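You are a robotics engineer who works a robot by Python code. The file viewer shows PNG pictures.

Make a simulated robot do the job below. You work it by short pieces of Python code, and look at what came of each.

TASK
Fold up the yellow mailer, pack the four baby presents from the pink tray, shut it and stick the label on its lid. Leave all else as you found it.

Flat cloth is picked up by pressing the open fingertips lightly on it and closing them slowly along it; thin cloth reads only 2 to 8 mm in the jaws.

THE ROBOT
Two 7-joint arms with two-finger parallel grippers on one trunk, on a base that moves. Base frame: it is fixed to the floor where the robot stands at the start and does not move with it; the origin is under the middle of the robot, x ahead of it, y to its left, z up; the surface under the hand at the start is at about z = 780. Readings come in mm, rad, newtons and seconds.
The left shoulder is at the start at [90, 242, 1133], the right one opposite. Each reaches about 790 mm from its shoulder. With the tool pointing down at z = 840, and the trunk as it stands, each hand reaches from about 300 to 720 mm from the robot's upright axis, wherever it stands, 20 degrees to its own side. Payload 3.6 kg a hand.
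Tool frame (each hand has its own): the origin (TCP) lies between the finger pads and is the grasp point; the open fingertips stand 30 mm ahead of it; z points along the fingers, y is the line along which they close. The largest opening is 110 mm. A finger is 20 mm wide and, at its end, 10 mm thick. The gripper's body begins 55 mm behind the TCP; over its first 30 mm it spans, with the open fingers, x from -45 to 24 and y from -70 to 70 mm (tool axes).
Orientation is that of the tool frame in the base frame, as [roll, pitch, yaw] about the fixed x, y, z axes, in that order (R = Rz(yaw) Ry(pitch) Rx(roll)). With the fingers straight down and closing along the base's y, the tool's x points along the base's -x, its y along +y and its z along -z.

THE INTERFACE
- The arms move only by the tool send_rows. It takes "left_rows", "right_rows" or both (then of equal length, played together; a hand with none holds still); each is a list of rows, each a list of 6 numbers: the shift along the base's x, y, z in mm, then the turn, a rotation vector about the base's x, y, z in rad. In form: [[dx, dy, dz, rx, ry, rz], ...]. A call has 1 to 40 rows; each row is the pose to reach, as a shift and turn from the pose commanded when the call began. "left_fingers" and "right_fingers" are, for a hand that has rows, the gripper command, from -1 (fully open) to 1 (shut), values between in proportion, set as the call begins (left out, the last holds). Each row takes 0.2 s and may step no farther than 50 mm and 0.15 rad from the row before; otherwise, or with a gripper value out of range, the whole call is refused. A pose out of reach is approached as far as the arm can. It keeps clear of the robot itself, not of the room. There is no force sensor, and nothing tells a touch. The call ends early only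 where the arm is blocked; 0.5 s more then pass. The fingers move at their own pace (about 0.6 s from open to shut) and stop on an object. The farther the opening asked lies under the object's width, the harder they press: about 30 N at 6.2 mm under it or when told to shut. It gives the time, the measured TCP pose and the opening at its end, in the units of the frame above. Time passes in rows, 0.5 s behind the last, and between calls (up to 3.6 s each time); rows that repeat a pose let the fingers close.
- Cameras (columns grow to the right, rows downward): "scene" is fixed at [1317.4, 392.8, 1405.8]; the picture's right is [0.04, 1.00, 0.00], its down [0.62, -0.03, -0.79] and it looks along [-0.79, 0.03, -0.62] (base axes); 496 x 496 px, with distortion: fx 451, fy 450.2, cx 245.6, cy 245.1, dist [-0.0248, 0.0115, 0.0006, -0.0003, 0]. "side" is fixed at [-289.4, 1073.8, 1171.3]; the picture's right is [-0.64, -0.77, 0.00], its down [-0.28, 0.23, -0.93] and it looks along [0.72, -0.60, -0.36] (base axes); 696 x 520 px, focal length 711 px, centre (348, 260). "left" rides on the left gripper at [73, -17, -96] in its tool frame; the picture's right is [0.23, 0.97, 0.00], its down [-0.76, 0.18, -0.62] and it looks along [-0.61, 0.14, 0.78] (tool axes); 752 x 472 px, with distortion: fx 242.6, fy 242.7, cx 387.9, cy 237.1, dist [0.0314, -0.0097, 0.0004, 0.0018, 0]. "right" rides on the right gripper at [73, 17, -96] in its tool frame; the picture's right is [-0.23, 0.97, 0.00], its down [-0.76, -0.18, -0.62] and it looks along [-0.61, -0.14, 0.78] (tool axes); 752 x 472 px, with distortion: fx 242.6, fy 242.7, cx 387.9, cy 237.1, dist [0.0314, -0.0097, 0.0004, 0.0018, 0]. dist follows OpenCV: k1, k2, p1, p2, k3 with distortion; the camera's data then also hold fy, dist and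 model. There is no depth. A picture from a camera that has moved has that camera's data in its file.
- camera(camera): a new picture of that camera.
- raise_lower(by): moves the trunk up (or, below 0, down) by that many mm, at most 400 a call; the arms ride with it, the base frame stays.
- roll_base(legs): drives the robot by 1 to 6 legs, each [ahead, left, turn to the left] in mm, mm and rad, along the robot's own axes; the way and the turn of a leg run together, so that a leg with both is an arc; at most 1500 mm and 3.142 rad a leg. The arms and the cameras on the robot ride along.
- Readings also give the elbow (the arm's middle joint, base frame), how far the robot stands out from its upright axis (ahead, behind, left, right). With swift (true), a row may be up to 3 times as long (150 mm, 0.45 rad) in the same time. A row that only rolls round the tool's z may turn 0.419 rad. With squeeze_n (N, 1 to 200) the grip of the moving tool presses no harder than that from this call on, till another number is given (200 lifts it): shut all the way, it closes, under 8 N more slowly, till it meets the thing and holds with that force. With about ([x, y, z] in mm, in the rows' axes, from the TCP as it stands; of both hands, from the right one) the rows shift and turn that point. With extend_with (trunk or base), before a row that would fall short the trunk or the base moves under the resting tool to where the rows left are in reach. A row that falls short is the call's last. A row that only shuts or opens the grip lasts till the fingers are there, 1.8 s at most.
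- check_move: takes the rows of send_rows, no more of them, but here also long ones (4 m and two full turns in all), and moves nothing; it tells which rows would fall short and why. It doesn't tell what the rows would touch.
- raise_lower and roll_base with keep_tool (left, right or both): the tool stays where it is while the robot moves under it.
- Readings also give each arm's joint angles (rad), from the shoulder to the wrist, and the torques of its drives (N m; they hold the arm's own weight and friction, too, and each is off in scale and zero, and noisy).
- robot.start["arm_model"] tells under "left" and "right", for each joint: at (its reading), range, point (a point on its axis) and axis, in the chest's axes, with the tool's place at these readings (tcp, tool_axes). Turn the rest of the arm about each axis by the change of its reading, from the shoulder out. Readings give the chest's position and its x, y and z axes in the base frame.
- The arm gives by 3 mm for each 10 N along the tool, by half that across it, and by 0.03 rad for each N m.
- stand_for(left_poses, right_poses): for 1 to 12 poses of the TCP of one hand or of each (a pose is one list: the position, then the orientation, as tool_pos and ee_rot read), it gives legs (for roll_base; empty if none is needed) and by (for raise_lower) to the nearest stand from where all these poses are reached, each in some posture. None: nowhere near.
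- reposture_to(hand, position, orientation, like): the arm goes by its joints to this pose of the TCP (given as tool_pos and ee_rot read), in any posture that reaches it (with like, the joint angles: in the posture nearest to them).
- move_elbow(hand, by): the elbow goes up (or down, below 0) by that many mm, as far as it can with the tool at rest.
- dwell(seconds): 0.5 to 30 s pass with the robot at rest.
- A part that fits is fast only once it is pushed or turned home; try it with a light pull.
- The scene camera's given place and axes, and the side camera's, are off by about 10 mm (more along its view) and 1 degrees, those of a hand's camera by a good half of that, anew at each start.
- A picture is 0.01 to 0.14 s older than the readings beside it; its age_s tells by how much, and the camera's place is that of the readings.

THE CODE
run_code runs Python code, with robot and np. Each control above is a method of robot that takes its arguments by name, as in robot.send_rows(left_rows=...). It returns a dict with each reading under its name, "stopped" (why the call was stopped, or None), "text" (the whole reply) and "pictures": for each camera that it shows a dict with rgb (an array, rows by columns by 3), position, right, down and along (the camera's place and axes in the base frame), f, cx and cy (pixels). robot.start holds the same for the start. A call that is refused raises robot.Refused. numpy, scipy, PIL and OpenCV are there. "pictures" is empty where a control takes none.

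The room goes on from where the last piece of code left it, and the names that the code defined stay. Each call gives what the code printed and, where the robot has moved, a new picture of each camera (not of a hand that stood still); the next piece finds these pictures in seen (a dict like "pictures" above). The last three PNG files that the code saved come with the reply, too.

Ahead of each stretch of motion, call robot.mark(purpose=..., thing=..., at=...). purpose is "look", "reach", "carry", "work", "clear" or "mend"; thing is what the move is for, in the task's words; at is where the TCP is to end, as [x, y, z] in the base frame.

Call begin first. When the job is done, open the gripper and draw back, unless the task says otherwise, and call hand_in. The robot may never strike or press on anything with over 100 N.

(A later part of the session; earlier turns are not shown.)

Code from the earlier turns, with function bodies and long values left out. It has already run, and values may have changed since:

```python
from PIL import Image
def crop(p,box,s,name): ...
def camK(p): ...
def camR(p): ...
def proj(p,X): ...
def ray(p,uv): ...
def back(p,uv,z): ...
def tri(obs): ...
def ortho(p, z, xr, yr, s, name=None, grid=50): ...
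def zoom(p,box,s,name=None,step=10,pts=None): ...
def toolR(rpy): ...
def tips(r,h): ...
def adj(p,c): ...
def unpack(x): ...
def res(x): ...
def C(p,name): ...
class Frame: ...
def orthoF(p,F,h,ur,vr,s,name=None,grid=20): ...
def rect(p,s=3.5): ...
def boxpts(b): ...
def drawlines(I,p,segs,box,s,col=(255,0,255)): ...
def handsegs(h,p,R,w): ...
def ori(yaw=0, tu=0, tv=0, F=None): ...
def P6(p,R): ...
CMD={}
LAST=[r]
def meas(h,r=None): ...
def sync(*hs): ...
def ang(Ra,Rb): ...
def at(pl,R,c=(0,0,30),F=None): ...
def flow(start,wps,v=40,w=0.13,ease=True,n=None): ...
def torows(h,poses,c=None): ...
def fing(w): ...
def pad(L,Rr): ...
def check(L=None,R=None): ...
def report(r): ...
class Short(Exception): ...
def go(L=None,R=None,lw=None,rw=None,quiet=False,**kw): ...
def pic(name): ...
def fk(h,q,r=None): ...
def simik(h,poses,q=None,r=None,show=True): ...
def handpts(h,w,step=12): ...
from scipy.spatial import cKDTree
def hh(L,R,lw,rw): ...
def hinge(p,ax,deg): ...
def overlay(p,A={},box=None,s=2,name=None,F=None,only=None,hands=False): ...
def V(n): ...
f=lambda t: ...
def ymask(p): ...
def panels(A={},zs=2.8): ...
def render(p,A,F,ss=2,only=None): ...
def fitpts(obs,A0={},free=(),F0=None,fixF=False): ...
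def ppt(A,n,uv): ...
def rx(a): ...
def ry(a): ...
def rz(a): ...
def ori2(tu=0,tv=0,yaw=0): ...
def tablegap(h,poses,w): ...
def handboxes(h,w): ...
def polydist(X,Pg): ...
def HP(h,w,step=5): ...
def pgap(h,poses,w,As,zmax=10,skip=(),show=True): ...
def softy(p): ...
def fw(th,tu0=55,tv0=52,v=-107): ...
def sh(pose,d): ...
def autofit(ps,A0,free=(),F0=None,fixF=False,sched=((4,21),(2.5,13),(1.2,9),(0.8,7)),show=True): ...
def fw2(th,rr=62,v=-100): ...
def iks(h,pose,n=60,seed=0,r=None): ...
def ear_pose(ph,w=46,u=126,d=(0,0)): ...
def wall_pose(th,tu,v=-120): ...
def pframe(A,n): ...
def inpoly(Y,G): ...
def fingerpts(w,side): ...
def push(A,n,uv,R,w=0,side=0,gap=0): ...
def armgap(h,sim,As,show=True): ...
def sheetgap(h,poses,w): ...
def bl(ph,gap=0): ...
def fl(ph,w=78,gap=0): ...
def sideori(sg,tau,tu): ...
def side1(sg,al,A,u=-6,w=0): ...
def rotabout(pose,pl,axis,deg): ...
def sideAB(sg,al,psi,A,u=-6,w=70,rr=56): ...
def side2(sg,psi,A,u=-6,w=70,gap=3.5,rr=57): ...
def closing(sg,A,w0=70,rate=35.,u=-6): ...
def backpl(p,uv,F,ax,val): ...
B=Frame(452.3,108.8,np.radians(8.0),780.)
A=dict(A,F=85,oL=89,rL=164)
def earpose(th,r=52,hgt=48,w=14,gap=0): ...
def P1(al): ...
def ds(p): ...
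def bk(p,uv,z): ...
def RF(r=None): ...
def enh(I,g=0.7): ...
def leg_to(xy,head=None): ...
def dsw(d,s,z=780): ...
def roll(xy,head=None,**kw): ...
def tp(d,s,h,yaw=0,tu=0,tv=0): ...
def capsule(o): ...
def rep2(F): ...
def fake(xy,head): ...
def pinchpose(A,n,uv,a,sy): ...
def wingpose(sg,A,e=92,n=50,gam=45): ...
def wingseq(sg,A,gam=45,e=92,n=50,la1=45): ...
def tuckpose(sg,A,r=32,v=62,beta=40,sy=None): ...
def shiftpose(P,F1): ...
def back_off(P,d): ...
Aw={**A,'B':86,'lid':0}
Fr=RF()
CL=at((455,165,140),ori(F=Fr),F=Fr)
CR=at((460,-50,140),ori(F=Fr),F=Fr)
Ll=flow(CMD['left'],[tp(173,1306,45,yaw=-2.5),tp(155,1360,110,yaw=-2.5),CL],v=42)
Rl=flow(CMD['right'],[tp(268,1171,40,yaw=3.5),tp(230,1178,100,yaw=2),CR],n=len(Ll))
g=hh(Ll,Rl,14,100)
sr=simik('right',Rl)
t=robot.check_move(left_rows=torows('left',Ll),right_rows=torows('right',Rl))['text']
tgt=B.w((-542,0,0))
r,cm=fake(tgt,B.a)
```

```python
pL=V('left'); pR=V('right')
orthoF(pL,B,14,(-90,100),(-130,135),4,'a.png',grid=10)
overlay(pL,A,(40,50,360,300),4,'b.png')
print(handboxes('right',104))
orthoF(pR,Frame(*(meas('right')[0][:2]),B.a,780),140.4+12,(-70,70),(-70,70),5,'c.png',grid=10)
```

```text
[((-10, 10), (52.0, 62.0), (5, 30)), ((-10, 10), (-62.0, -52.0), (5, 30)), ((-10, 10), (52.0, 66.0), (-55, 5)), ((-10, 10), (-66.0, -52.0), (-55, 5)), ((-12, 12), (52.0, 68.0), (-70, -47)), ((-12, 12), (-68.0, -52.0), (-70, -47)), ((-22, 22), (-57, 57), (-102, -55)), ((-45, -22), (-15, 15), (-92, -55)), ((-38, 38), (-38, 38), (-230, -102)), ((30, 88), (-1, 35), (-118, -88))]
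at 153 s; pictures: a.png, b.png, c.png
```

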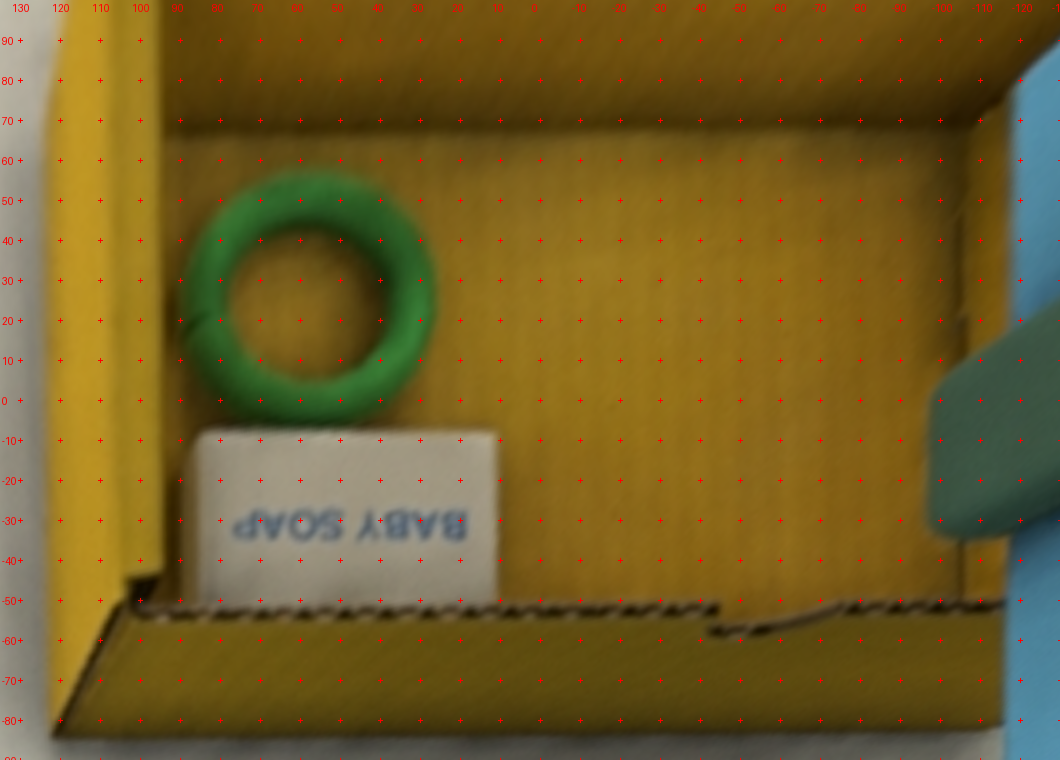

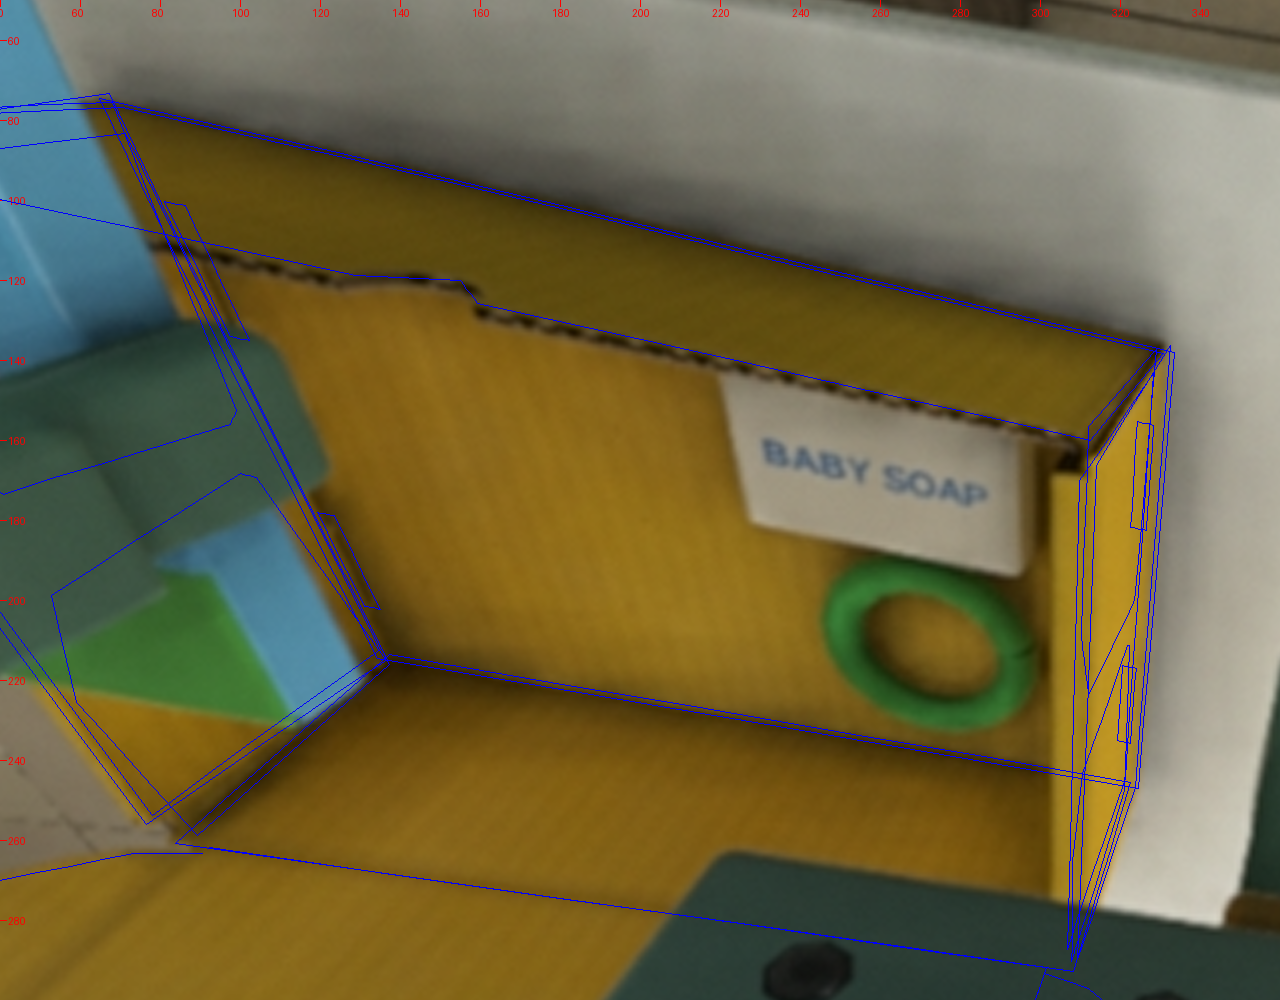

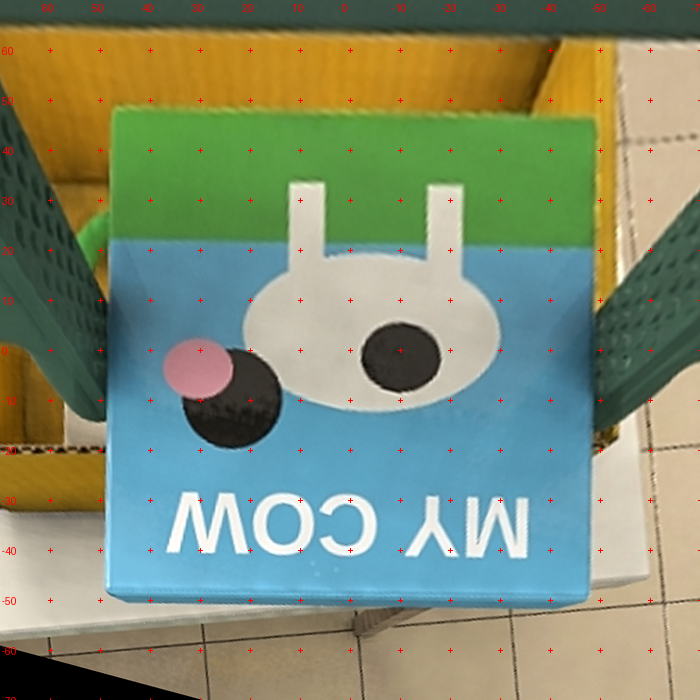

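```python
Rp=at((7,-41.5,5.3),ori(yaw=0.1))
Rl=flow(CMD['right'],[at((-20,-40,118),ori()),at((5,-41.5,88),ori()),at((7,-41.5,50),ori()),at((7,-41.5,17),ori())],v=36)+[at((7,-41.5,9),ori()),Rp]
print([B.l(p[0]+p[1][:,2]*30).round(0).tolist() for p in Rl])
pgap('right',Rl,104,A,zmax=40); g=hh(None,Rl,14,104); sr=simik('right',Rl); armgap('right',sr,A)
t=robot.check_move(right_rows=torows('right',Rl))['text']; print(t)
if g>35 and 'every row' in t:
    robot.mark(purpose='carry',thing='board book, into the yellow mailer',at=Rp[0].round().tolist())
    go(R=Rl)
```

```text
[[-72.0, -32.0, 138.0], [-48.0, -36.0, 132.0], [-21.0, -40.0, 119.0], [4.0, -41.0, 93.0], [7.0, -42.0, 62.0], [7.0, -41.0, 37.0], [7.0, -41.0, 17.0], [7.0, -41.0, 9.0], [7.0, -41.0, 5.0]]
panel gap F:58 iR:53 iR:40 iR:17 iR:10 iR:8 iR:8 base:6 base:2
hand gap [ 92  97 108 124 130 138 142 142 142]
right maxerr 0.1 0.0 margin [1.49 0.53 1.36 0.8  0.62 0.43 0.78] qend [ 1.15  0.13 -0.97  1.24  1.6  -2.21  1.6 ]
arm gap tuck:133 tuck:108 tuck:80 tuck:53 lid:47 lid:44 lid:42 lid:42 lid:41
every row is in reach
left tip [-94.  185.9 138.4] err [ 0.1  0.5 -0.2] [0. 0. 0.] w 13.4 elbow [180.3, 523.4, 1205.2] q [2.094, 0.703, -1.95, 2.009, 2.194, -1.571, 1.71] tq [13.03, -1.63, 6.27, -1.31, -0.04, -0.07, -0.04]
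right tip [  8.  -40.5   6.8] err [1.  1.1 1.5] [-0.005 -0.001 -0.004] w 99.4 elbow [284.2, -153.8, 972.9] q [1.169, 0.138, -0.991, 1.243, 1.618, -2.201, 1.614] tq [15.65, -1.47, 5.76, 4.27, 0.02, -0.21, 0.05]
t 155.8 stopped None chest [-29.3, 69.5, 1138.3]
at 156 s; pictures: scene, right, side
```

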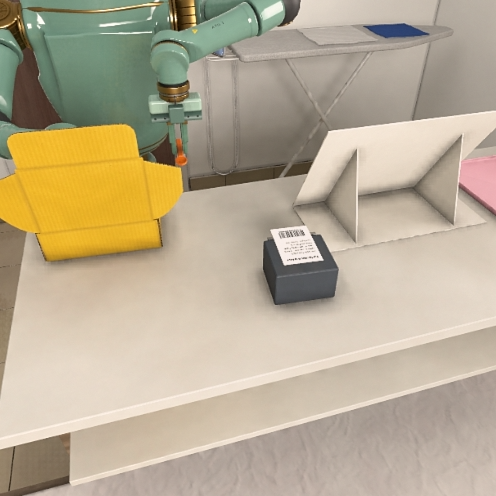

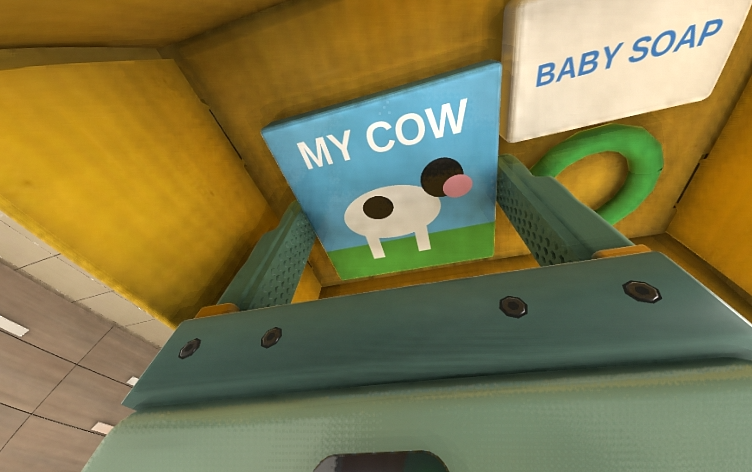

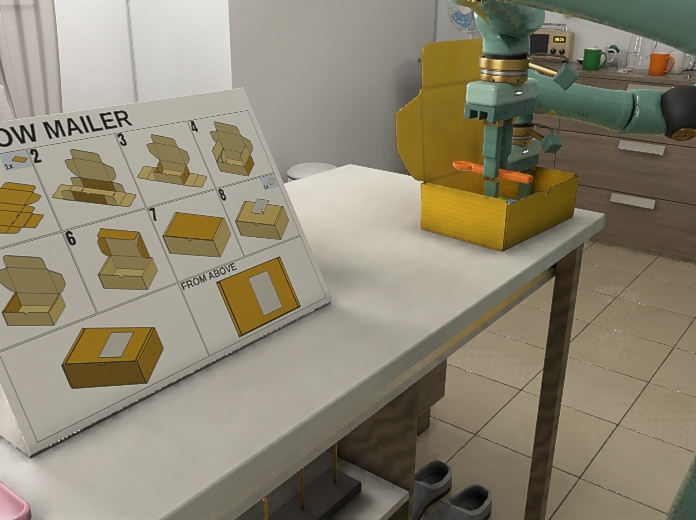

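```python
pS=V('scene'); F1,A1=autofit([pS],A,free=('B','lid'),fixF=True); A.update(B=A1['B'],lid=A1['lid'],wL=0,wR=0,tuck=0)
GR_=dict(gam=45,e=92,n=50); GL_=dict(gam=72,e=90,n=46)
WR0=wingpose(-1,A,**GR_); WL0=wingpose(1,A,**GL_)
preR=back_off(WR0,72)
R2=[sh(Rp,(0,0,-1.5)),sh(Rp,(0,0,6))]+flow(sh(Rp,(0,0,6)),[at((6,-42,62),ori()),at((2,-60,112),ori(yaw=3,tv=2)),at((10,-170,165),ori(yaw=30,tv=16)),at((60,-222,205),ori(yaw=68,tv=36)),preR],v=48,w=0.14)
Lp=at((-3,-25,17),ori())
L2=[CMD['left']]*6+flow(CMD['left'],[at((-40,70,130),ori()),at((-4,-18,105),ori()),at((-3,-25,65),ori()),at((-3,-25,30),ori())],v=46)+[at((-3,-25,21),ori()),Lp]
print(len(R2),len(L2)); g=hh(L2,R2,14,104); pgap('left',L2,24,A,zmax=40); pgap('right',R2,104,A,zmax=40)
L3,R3=pad(L2,R2); sl=simik('left',L3); sr=simik('right',R3); armgap('left',sl,A); armgap('right',sr,A)
print('arm-arm',[int(cKDTree(capsule(a)).query(capsule(b))[0].min()) for a,b in zip(sl,sr)]); t=robot.check_move(left_rows=torows('left',L3),right_rows=torows('right',R3))['text']; print(t)
print([B.l(p[0]+p[1][:,2]*30).round(0).tolist() for p in L2[6:]])
```

```text
frame [452.3 108.8 780. ] 8.0 {'B': 79.4, 'lid': 6.7}
20 18
hand gap [142 142 138 130 132 144 146 154 154 145 124 100  93 100 115 132 139 141 143 144]
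panel gap oL:70 oL:70 oL:70 oL:70 oL:70 oL:70 oL:60 oL:55 oL:53 iL:51 F:65 lid:68 lid:58 lid:56 base:49 base:27 base:18 base:14
panel gap base:1 iR:8 iR:8 iR:11 iR:14 oR:33 oR:48 wR:54 wR:57 wR:59 wR:55 wR:53 wR:53 wR:52 wR:50 wR:48 wR:48 wR:51 wR:56 wR:62
left maxerr 0.1 0.0 margin [0.88 0.31 0.62 0.51 0.56 1.26 1.28] qend [ 1.71 -0.1  -1.93  1.    2.14 -1.47  1.53]
right maxerr 0.1 0.0 margin [1.32 0.54 1.57 0.28 0.51 0.11 1.18] qend [ 1.65  0.22  0.17  0.31  1.69 -2.56 -0.55]
arm gap tuck:167 tuck:167 tuck:167 tuck:167 tuck:167 tuck:167 tuck:152 tuck:135 tuck:119 tuck:104 tuck:87 tuck:69 tuck:60 tuck:57 lid:55 lid:54 lid:54 lid:53 lid:53 lid:53
arm gap lid:42 lid:43 lid:45 lid:47 tuck:52 tuck:56 tuck:59 tuck:66 tuck:83 tuck:102 wR:116 wR:126 wR:135 wR:142 wR:147 wR:149 wR:151 wR:151 wR:152 wR:151
arm-arm [261, 259, 253, 250, 261, 278, 283, 296, 307, 306, 291, 272, 269, 283, 301, 316, 325, 325, 318, 322]
every row is in reach
[[-84.0, 166.0, 138.0], [-73.0, 143.0, 137.0], [-61.0, 116.0, 135.0], [-46.0, 84.0, 132.0], [-30.0, 47.0, 127.0], [-13.0, 6.0, 118.0], [-4.0, -18.0, 106.0], [-3.0, -24.0, 78.0], [-3.0, -25.0, 52.0], [-3.0, -25.0, 30.0], [-3.0, -25.0, 21.0], [-3.0, -25.0, 17.0]]
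at 156 s; pictures: scene, side
```

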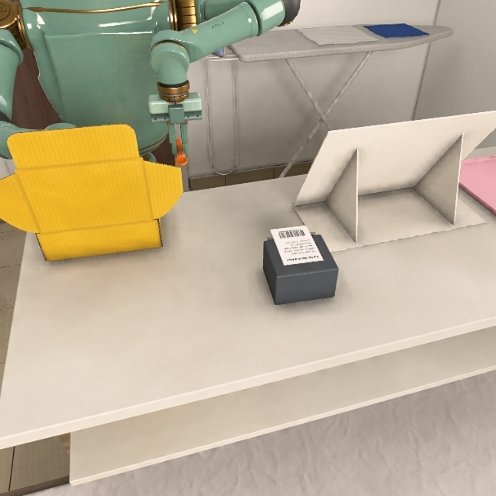

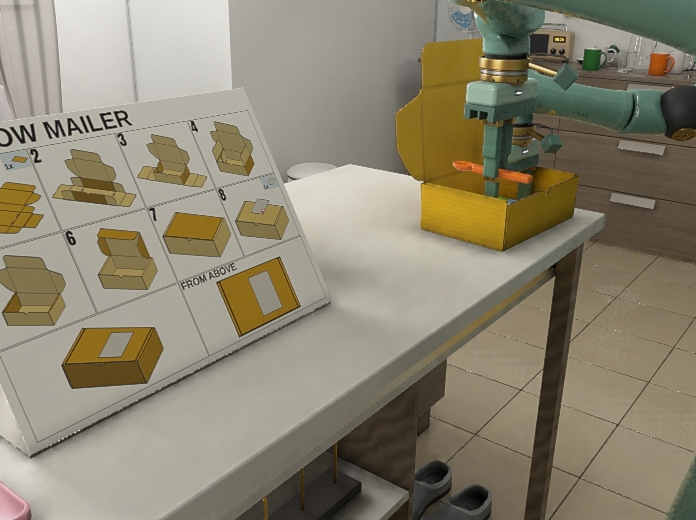

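```python
A.update(B=81.8,lid=3)
WR0=wingpose(-1,A,**GR_); WL0=wingpose(1,A,**GL_)
def tipof(P): return B.l(P[0]+30*P[1][:,2])
preR=back_off(rotabout(WR0,tipof(WR0),(0,0,1),-10),66)
R2=[sh(Rp,(0,0,-1.5)),sh(Rp,(0,0,6))]+flow(sh(Rp,(0,0,6)),[at((6,-42,62),ori()),at((2,-60,112),ori(yaw=4,tv=3)),at((10,-165,165),ori(yaw=30,tv=17)),at((55,-215,202),ori(yaw=62,tv=35)),preR],v=48,w=0.145)
print(len(R2),tipof(preR)); g=hh(L2,R2,14,104); pgap('right',R2,104,A,zmax=40)
L3,R3=pad(L2,R2); sr=simik('right',R3); t=robot.check_move(left_rows=torows('left',L3),right_rows=torows('right',R3))['text']; print(t)
if g>35 and 'every row' in t:
    robot.mark(purpose='carry',thing='baby spoon, into the yellow mailer',at=Lp[0].round().tolist())
    go(L=L2,R=R2,rw=104.5)
```

```text
18 [  94.525 -208.695  216.701]
hand gap [142 142 138 130 134 148 154 162 163 150 131 108  99 103 113 126 129 129]
panel gap base:1 iR:8 iR:8 iR:11 iR:15 oR:34 oR:51 wR:54 wR:56 wR:53 wR:50 wR:49 wR:49 wR:46 wR:45 wR:46 wR:50 wR:56
right maxerr 0.0 0.0 margin [1.6  0.54 1.57 0.83 0.52 0.17 1.19] qend [ 1.37  0.25  0.05  0.86  2.07 -2.69 -0.05]
every row is in reach
left tip [ -2.7 -22.6  18. ] err [0.2 2.5 1. ] [-0.001 -0.003 -0.001] w 13.4 elbow [272.9, 294.8, 1107.8] q [1.703, -0.086, -1.913, 1.012, 2.126, -1.485, 1.538] tq [15.96, -1.29, 4.34, -0.64, 0.06, -0.16, 0.01]
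right tip [  93.6 -206.2  216.6] err [-1.   2.3 -0.2] [ 0.006 -0.003 -0.003] w 104.5 elbow [312.4, -241.1, 1045.6] q [1.368, 0.374, -0.229, 0.885, 2.171, -2.421, -0.188] tq [16.64, 2.22, 2.57, 5.32, 0.66, 0.34, 0.1]
t 159.9 stopped None chest [-29.3, 69.2, 1138.5]
at 160 s; pictures: scene, right, left, side
```

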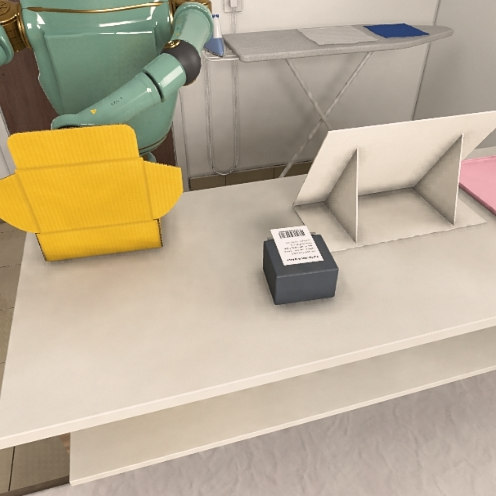

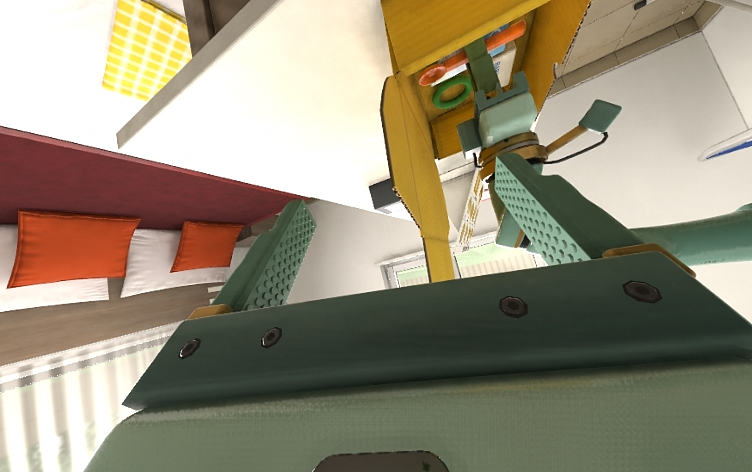

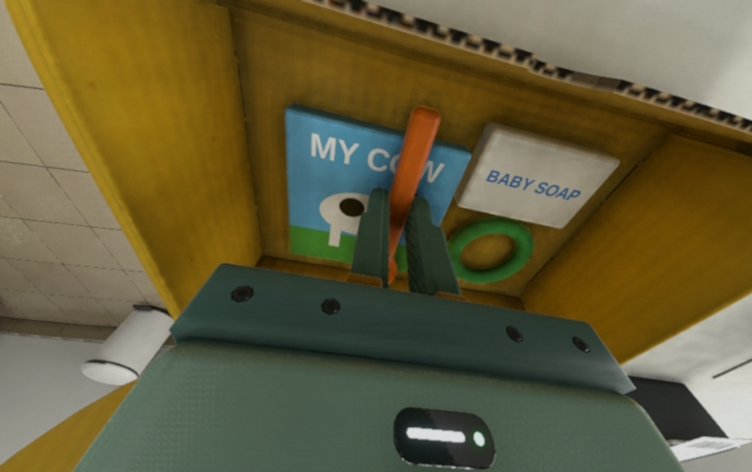

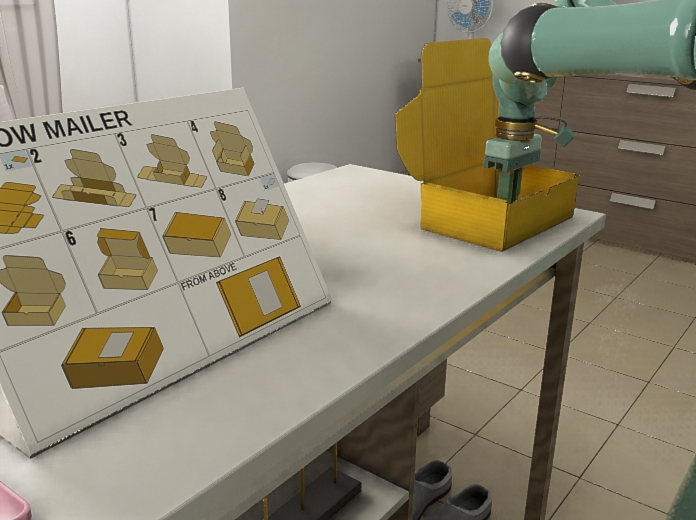

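```python
preL=back_off(rotabout(WL0,tipof(WL0),(0,0,1),8),62); print(tipof(preL))
L2=[sh(Lp,(0,0,-1)),sh(Lp,(0,0,7))]+flow(sh(Lp,(0,0,7)),[at((-3,-22,70),ori(yaw=-4)),at((-3,10,120),ori(yaw=-14)),at((15,120,195),ori(yaw=-45,tv=-8)),at((60,175,232),ori(yaw=-70,tv=-14)),preL],v=48,w=0.145)
print(len(L2)); pgap('left',L2,30,A,zmax=40); sl=simik('left',L2); armgap('left',sl,A); sheetgap('left',L2,30)
t=robot.check_move(left_rows=torows('left',L2))['text']; print(t)
if 'every row' in t:
    robot.mark(purpose='reach',thing="left wing of the yellow mailer's lid",at=preL[0].round().tolist())
    go(L=L2,lw=30)
    pL=pic('left'); pR=pic('right')
    overlay(pL,A,(230,0,530,300),4,'a.png'); overlay(pR,A,(330,0,630,300),4,'b.png')
```

```text
[100.908 177.716 226.955]
16
panel gap base:13 base:21 base:48 lid:53 lid:55 lid:55 lid:54 tuck:50 tuck:50 tuck:50 wL:48 wL:37 wL:31 wL:26 wL:24 wL:24
left maxerr 0.1 0.0 margin [1.04 0.31 0.65 0.77 0.42 0.81 1.46] qend [ 1.82  0.36 -1.35  0.81  2.44 -2.05 -0.22]
arm gap lid:52 lid:53 lid:55 lid:58 tuck:61 tuck:61 tuck:60 tuck:59 tuck:63 tuck:74 tuck:87 tuck:98 tuck:105 tuck:107 tuck:106 tuck:105
sheet gap [421, 422, 423, 423, 408, 387, 361, 331, 303, 279, 259, 243, 220, 201, 185, 174]
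every row is in reach
left tip [101.8 178.2 227.4] err [1.  0.7 0.3] [-0.007  0.004 -0.003] w 29.8 elbow [248.9, 431.9, 1153.3] q [1.826, 0.365, -1.351, 0.805, 2.454, -2.059, -0.222] tq [18.38, 0.17, 4.45, 0.65, 0.17, 0.17, 0.02]
right tip [  93.6 -206.6  216.8] err [-1.1  2.  -0. ] [ 0.004 -0.003 -0.005] w 104.5 elbow [310.7, -243.4, 1048.0] q [1.368, 0.375, -0.23, 0.89, 2.173, -2.421, -0.182] tq [17.31, 1.44, 2.97, 4.94, 0.66, 0.29, 0.04]
t 163.5 stopped None chest [-29.0, 69.3, 1138.2]
at 164 s; pictures: scene, left, side, a.png, b.png
```

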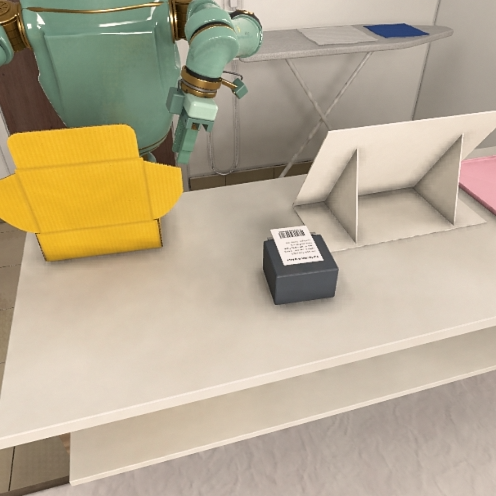

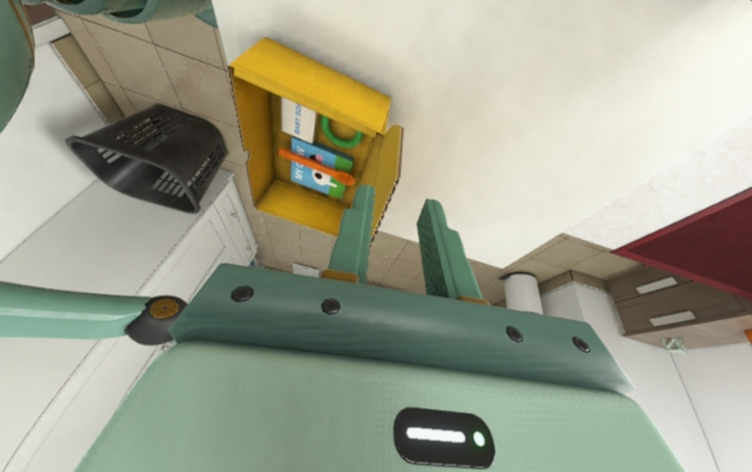

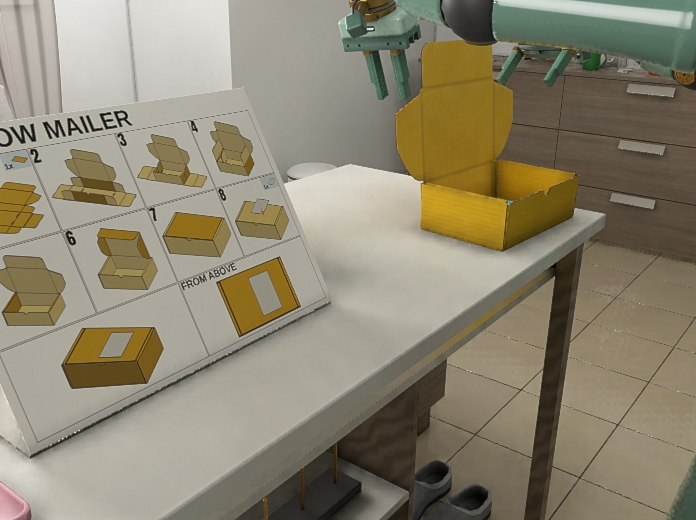

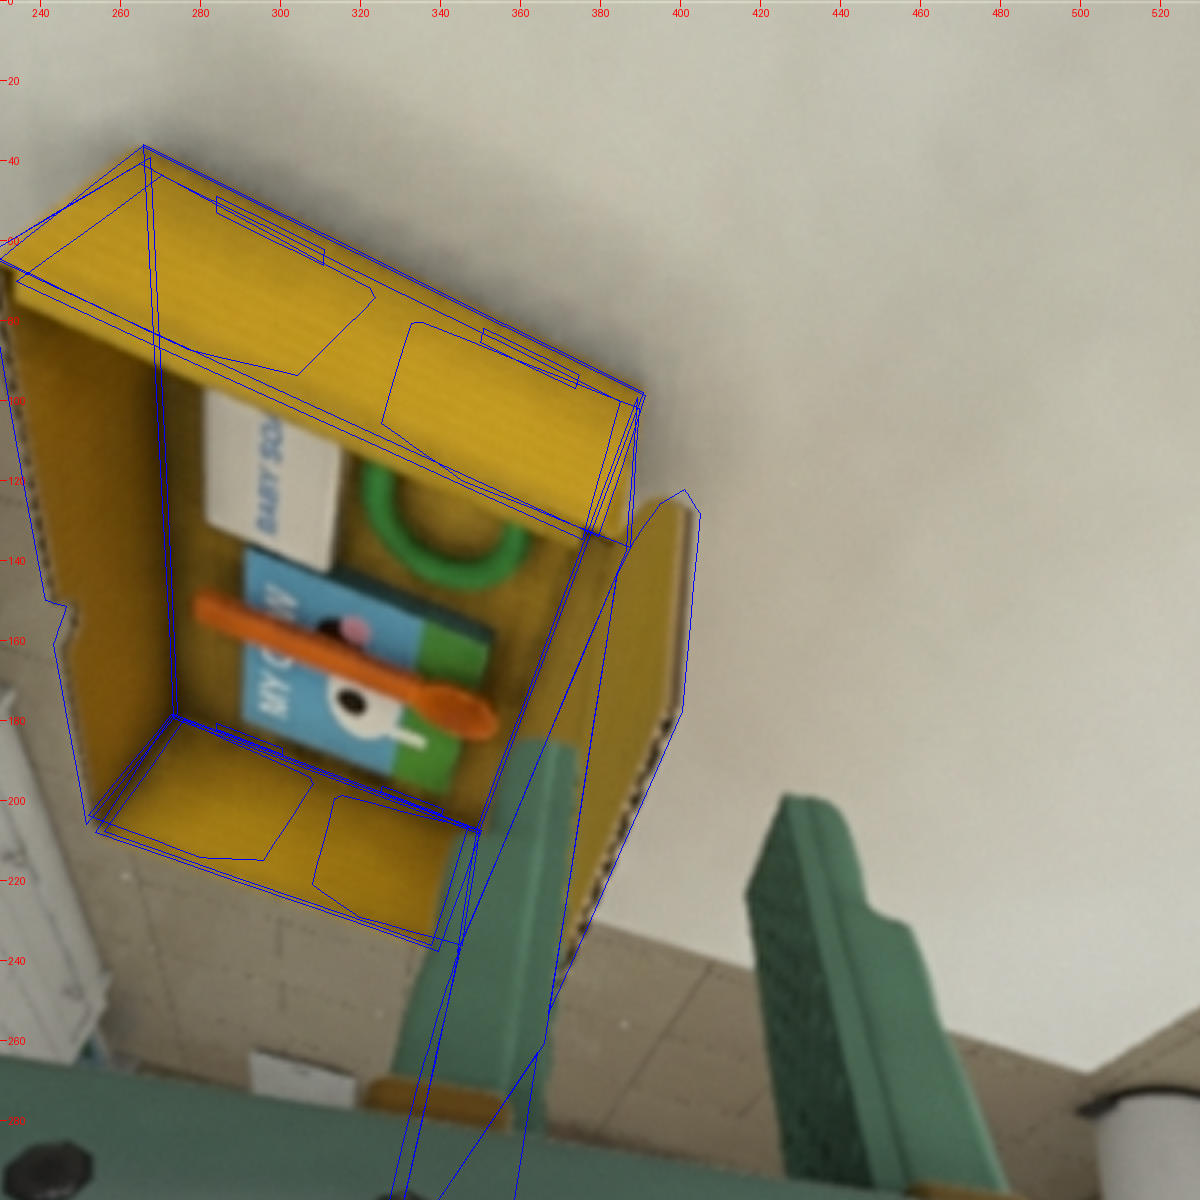

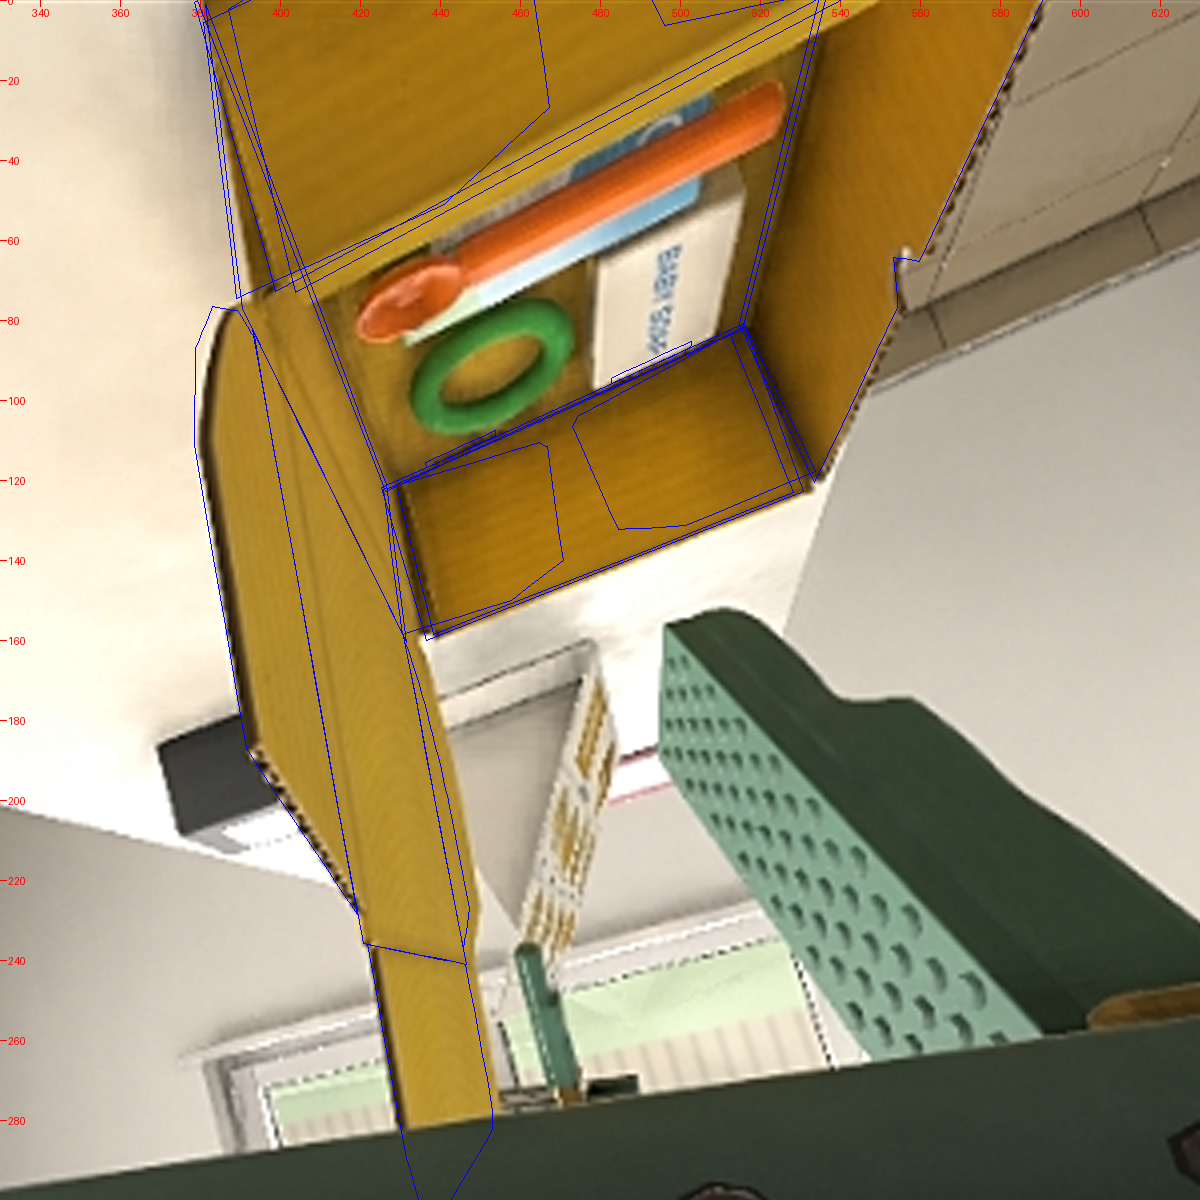

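```python
A.update(B=83.4,lid=1.4,F=86.5)
I=Image.new('RGB',(1200,1040)); I.paste(overlay(pL,A,(340,90,440,260),6),(0,0)); I.paste(overlay(pR,A,(360,50,490,280),4.5),(610,0)); I.save('a.png')
def wingrows(A,th1=97,la1=45,n1=13,n2=8):
    l0=A['lid']; l1=la1+90-A['B']
    s=lambda n:(lambda x:x-0.3*np.sin(2*np.pi*x)/(2*np.pi))(np.arange(1,n+1)/n)
    As=[{**A,'wL':th1*x,'wR':th1*x} for x in s(n1)]+[{**A,'wL':th1,'wR':th1,'lid':l0+(l1-l0)*x} for x in s(n2)]
    return [wingpose(1,a,**GL_) for a in As],[wingpose(-1,a,**GR_) for a in As],As
WR0=wingpose(-1,A,**GR_); WL0=wingpose(1,A,**GL_)
WL,WR,As=wingrows(A,n1=16,n2=9)
print(max(ang(a[1],b[1]) for a,b in zip(WL,WL[1:])))
hh(WL,WR,3,3); pgap('left',WL,3,As,zmax=40,skip=('wL',)); pgap('right',WR,3,As,zmax=40,skip=('wR',)); tablegap('right',WR,3); tablegap('left',WL,3)
sl=simik('left',[WL0]+WL); sr=simik('right',[WR0]+WR); armgap('left',sl[1:],As); armgap('right',sr[1:],As)
print([B.l(o[3][3]).round().tolist() for o in sr][::5]); print([B.l(o[3][3]).round().tolist() for o in sl][::5])
print(robot.check_move(left_rows=torows('left',[WL0]+WL+[back_off(WL[-1],50)]),right_rows=torows('right',[WR0]+WR+[back_off(WR[-1],40)]))['text'])
```

```text
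0.1367441633516683
hand gap [302 299 296 291 285 278 262 238 213 190 169 150 133 116 101  85  85  85  85  85  85  85  85  85  85]
panel gap tuck:33 tuck:33 tuck:33 tuck:33 tuck:33 tuck:32 tuck:32 tuck:31 tuck:31 tuck:30 tuck:30 tuck:29 tuck:29 tuck:28 tuck:27 tuck:26 tuck:26 tuck:26 tuck:26 tuck:26 tuck:26 tuck:26 tuck:26 iL:26 iL:19
panel gap lid:42 lid:42 lid:42 lid:42 lid:42 lid:42 lid:42 lid:42 lid:42 lid:42 lid:42 lid:42 lid:42 lid:42 lid:41 lid:40 lid:40 lid:40 lid:40 lid:40 lid:40 lid:40 iR:31 F:22 F:13
table gap [163 163 164 164 165 165 166 167 167 168 168 168 168 169 169 168 165 160 153 133 106  80  58  39  24]
table gap [165 165 166 166 167 167 168 169 169 169 170 170 170 170 170 170 167 162 155 146 136 125 116 104  87]
left maxerr 0.1 0.0 margin [0.95 0.72 0.42 0.37 0.51 0.87 0.09] qend [ 1.81  0.34 -2.15  2.14  0.95 -1.99  2.92]
right maxerr 0.2 0.0 margin [1.55 0.51 1.32 0.32 0.81 0.35 0.95] qend [ 0.67  0.55 -1.24  2.04 -0.44 -1.62  2.05]
arm gap tuck:60 tuck:60 tuck:60 tuck:60 tuck:59 tuck:59 tuck:59 tuck:58 tuck:57 tuck:56 tuck:55 tuck:54 tuck:53 tuck:52 tuck:51 tuck:49 tuck:49 tuck:49 tuck:49 tuck:49 tuck:49 tuck:49 tuck:49 tuck:49 tuck:49
arm gap wR:79 wR:79 wR:79 wR:79 wR:79 wR:79 wR:79 wR:79 wR:79 wR:79 wR:79 wR:79 wR:79 wR:79 wR:79 wR:79 wR:79 wR:79 wR:79 wR:79 wR:79 F:73 F:60 F:52 F:48
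[[-173.0, -286.0, 276.0], [-227.0, -319.0, 184.0], [-256.0, -312.0, 146.0], [-240.0, -251.0, 143.0], [-287.0, -315.0, 119.0], [-334.0, -357.0, 110.0]]
[[-152.0, 334.0, 347.0], [-167.0, 385.0, 352.0], [-169.0, 387.0, 383.0], [-160.0, 345.0, 412.0], [-168.0, 368.0, 419.0], [-154.0, 345.0, 353.0]]
every row is in reach
at 164 s; pictures: scene, side, a.png
```

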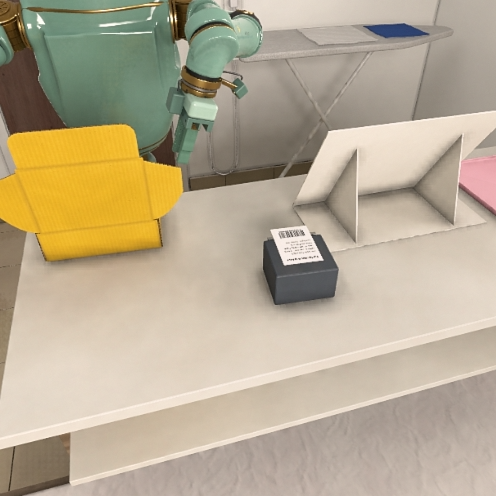

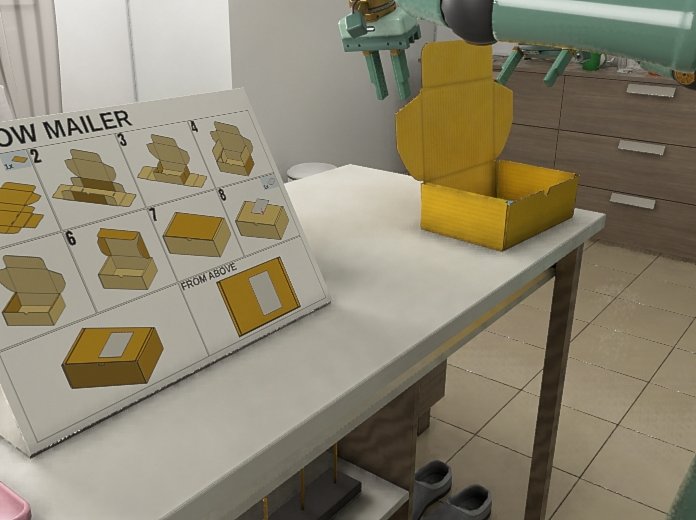

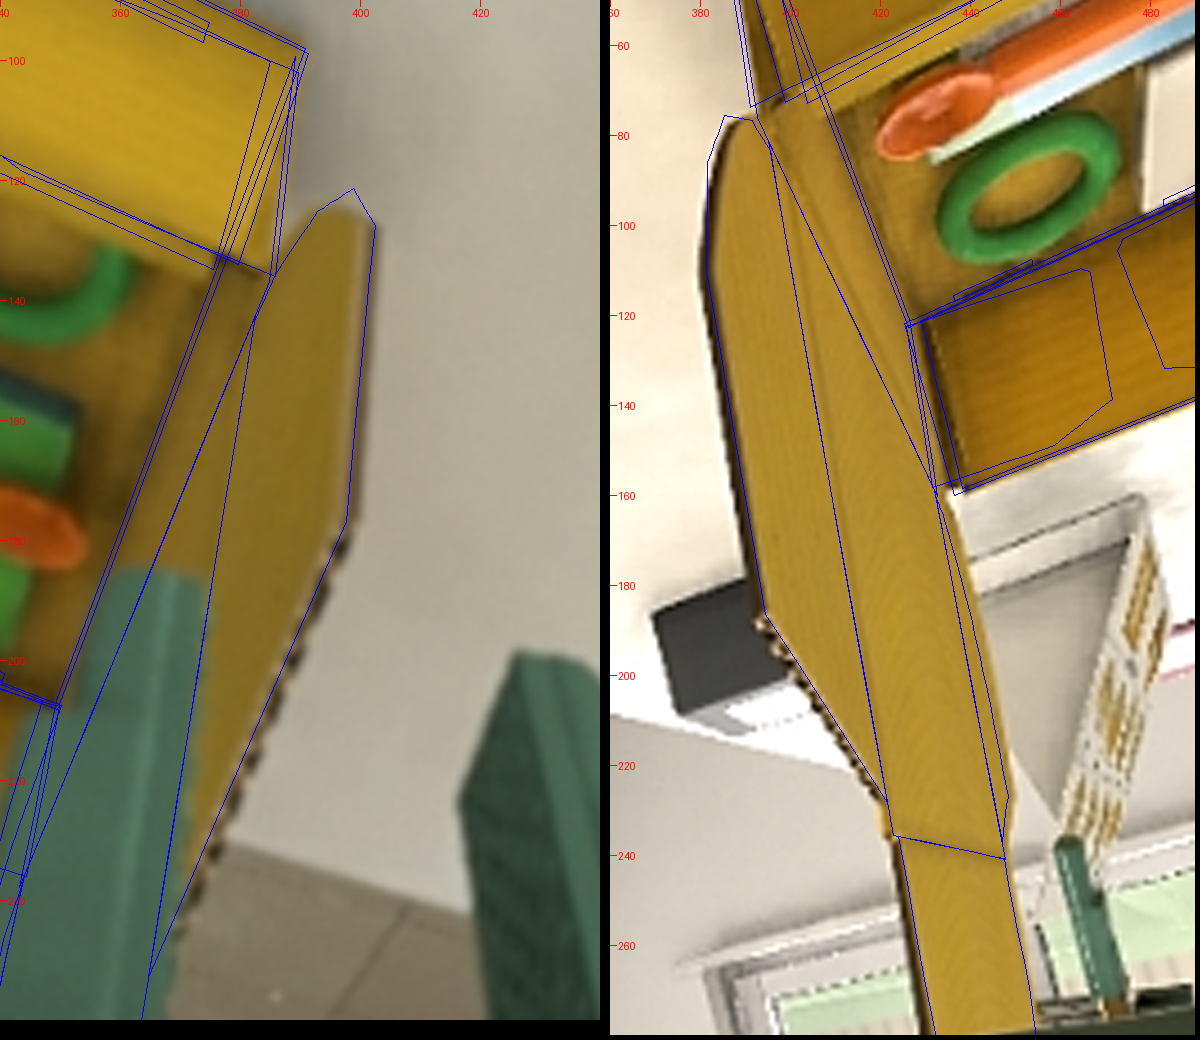

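```python
robot.mark(purpose='reach',thing="wings of the yellow mailer's lid",at=WR0[0].round().tolist())
L1=flow(CMD['left'],[back_off(WL0,25),WL0],n=4); R1=flow(CMD['right'],[back_off(WR0,25),WR0],n=4)
go(L=L1,R=R1,lw=24,rw=24)
if max(np.linalg.norm(meas(h)[0]-CMD[h][0]) for h in CMD)<4:
    go(L=[WL0],R=[WR0],lw=0,rw=0,squeeze_n=25)
```

```text
left tip [ 94.4 158.3 170.5] err [-1.7  0.4  2. ] [-0.003  0.001  0.002] w 24.2 elbow [254.7, 420.7, 1126.5] q [1.716, 0.33, -1.326, 0.822, 2.358, -1.99, -0.375] tq [19.23, 0.13, 4.49, 0.72, 0.25, 0.08, -0.05]
right tip [  95.  -160.1  169.3] err [-1.3  2.  -1.2] [-0.001  0.001 -0.002] w 43.3 elbow [319.7, -200.0, 1052.8] q [1.405, 0.239, -0.239, 0.658, 2.051, -2.395, -0.445] tq [17.15, 1.67, 2.11, 5.9, 0.66, 0.23, 0.11]
t 165.7 stopped None chest [-29.2, 69.4, 1138.2]
left tip [ 95.8 159.  170.9] err [-0.2  1.2  2.4] [-0.004  0.004  0.002] w 2.0 elbow [255.6, 419.1, 1127.6] q [1.717, 0.325, -1.325, 0.808, 2.361, -1.995, -0.38] tq [18.57, -0.19, 4.74, 1.03, 0.28, 0.11, -0.05]
right tip [  96.  -160.4  170.9] err [-0.2  1.6  0.4] [-0.001  0.003 -0.001] w 2.2 elbow [318.3, -199.8, 1054.9] q [1.412, 0.237, -0.239, 0.649, 2.051, -2.396, -0.447] tq [17.87, 1.36, 2.51, 6.29, 0.88, 0.57, 0.06]
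t 168.0 stopped None chest [-29.1, 69.5, 1138.2]
at 168 s; pictures: scene, right, left, side
```

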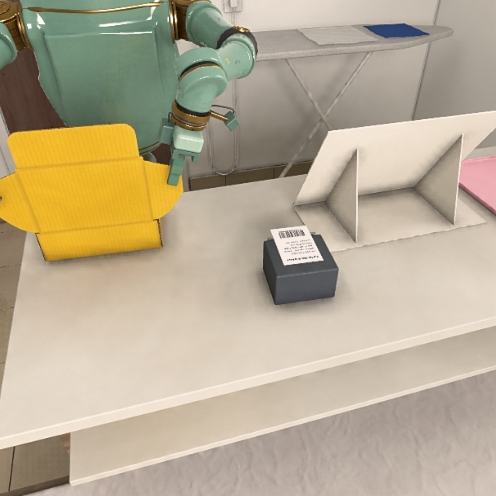

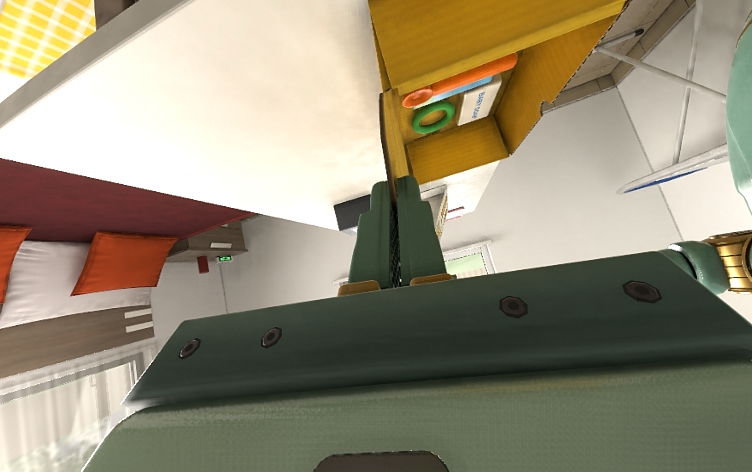

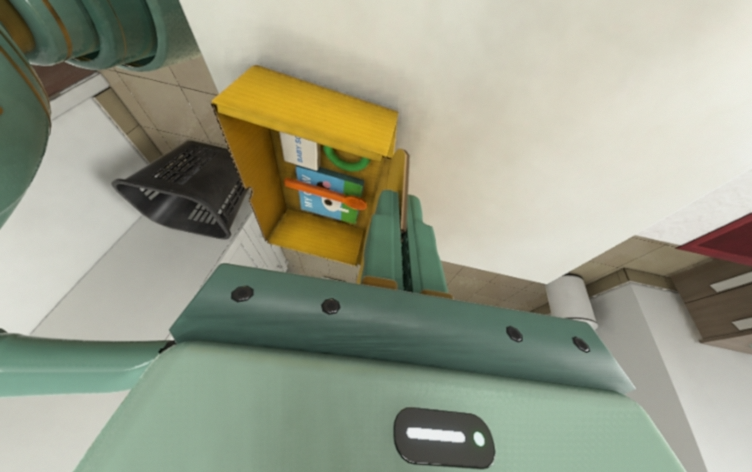

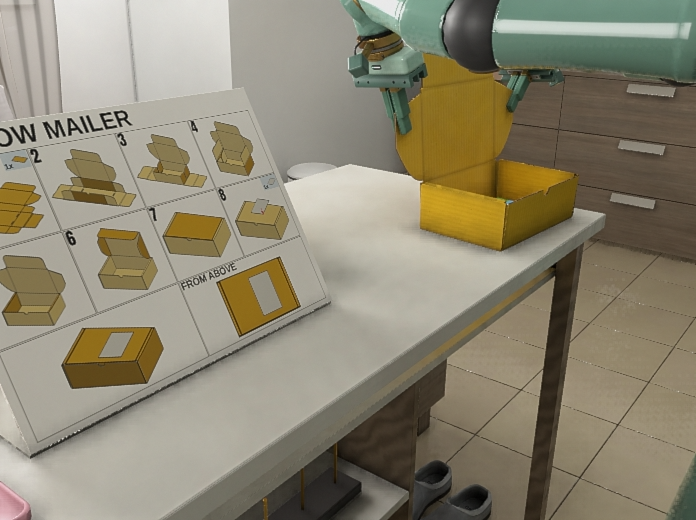

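```python
GL_=dict(gam=72,e=91,n=46.8); GR_=dict(gam=45,e=92.3,n=48.8)
WL,WR,As=wingrows(A,n1=16,n2=9)
robot.mark(purpose='work',thing="wings of the yellow mailer's lid: fold them in",at=WR[15][0].round().tolist())
go(L=WL[:16],R=WR[:16]); Ac=As[15]
```

```text
left tip [ 48.8 107.9 175.8] err [-1.1  1.6  2. ] [-0.001 -0.     0.003] w 2.0 elbow [247.8, 422.5, 1202.3] q [2.002, 0.332, -1.81, 1.436, 2.093, -1.649, 1.735] tq [16.53, -0.13, 6.13, -1.47, -0.38, -0.03, 0.03]
right tip [  49.2 -105.4  174.6] err [ 1.1  0.7 -0.6] [-0.002 -0.001 -0.001] w 2.2 elbow [246.7, -156.3, 924.5] q [0.939, 0.099, -0.538, 1.901, 1.035, -2.499, 1.604] tq [13.41, -1.41, 3.41, 4.89, -0.73, -0.2, 0.1]
t 171.7 stopped None chest [-29.7, 69.4, 1138.9]
at 172 s; pictures: scene, right, left, side
```

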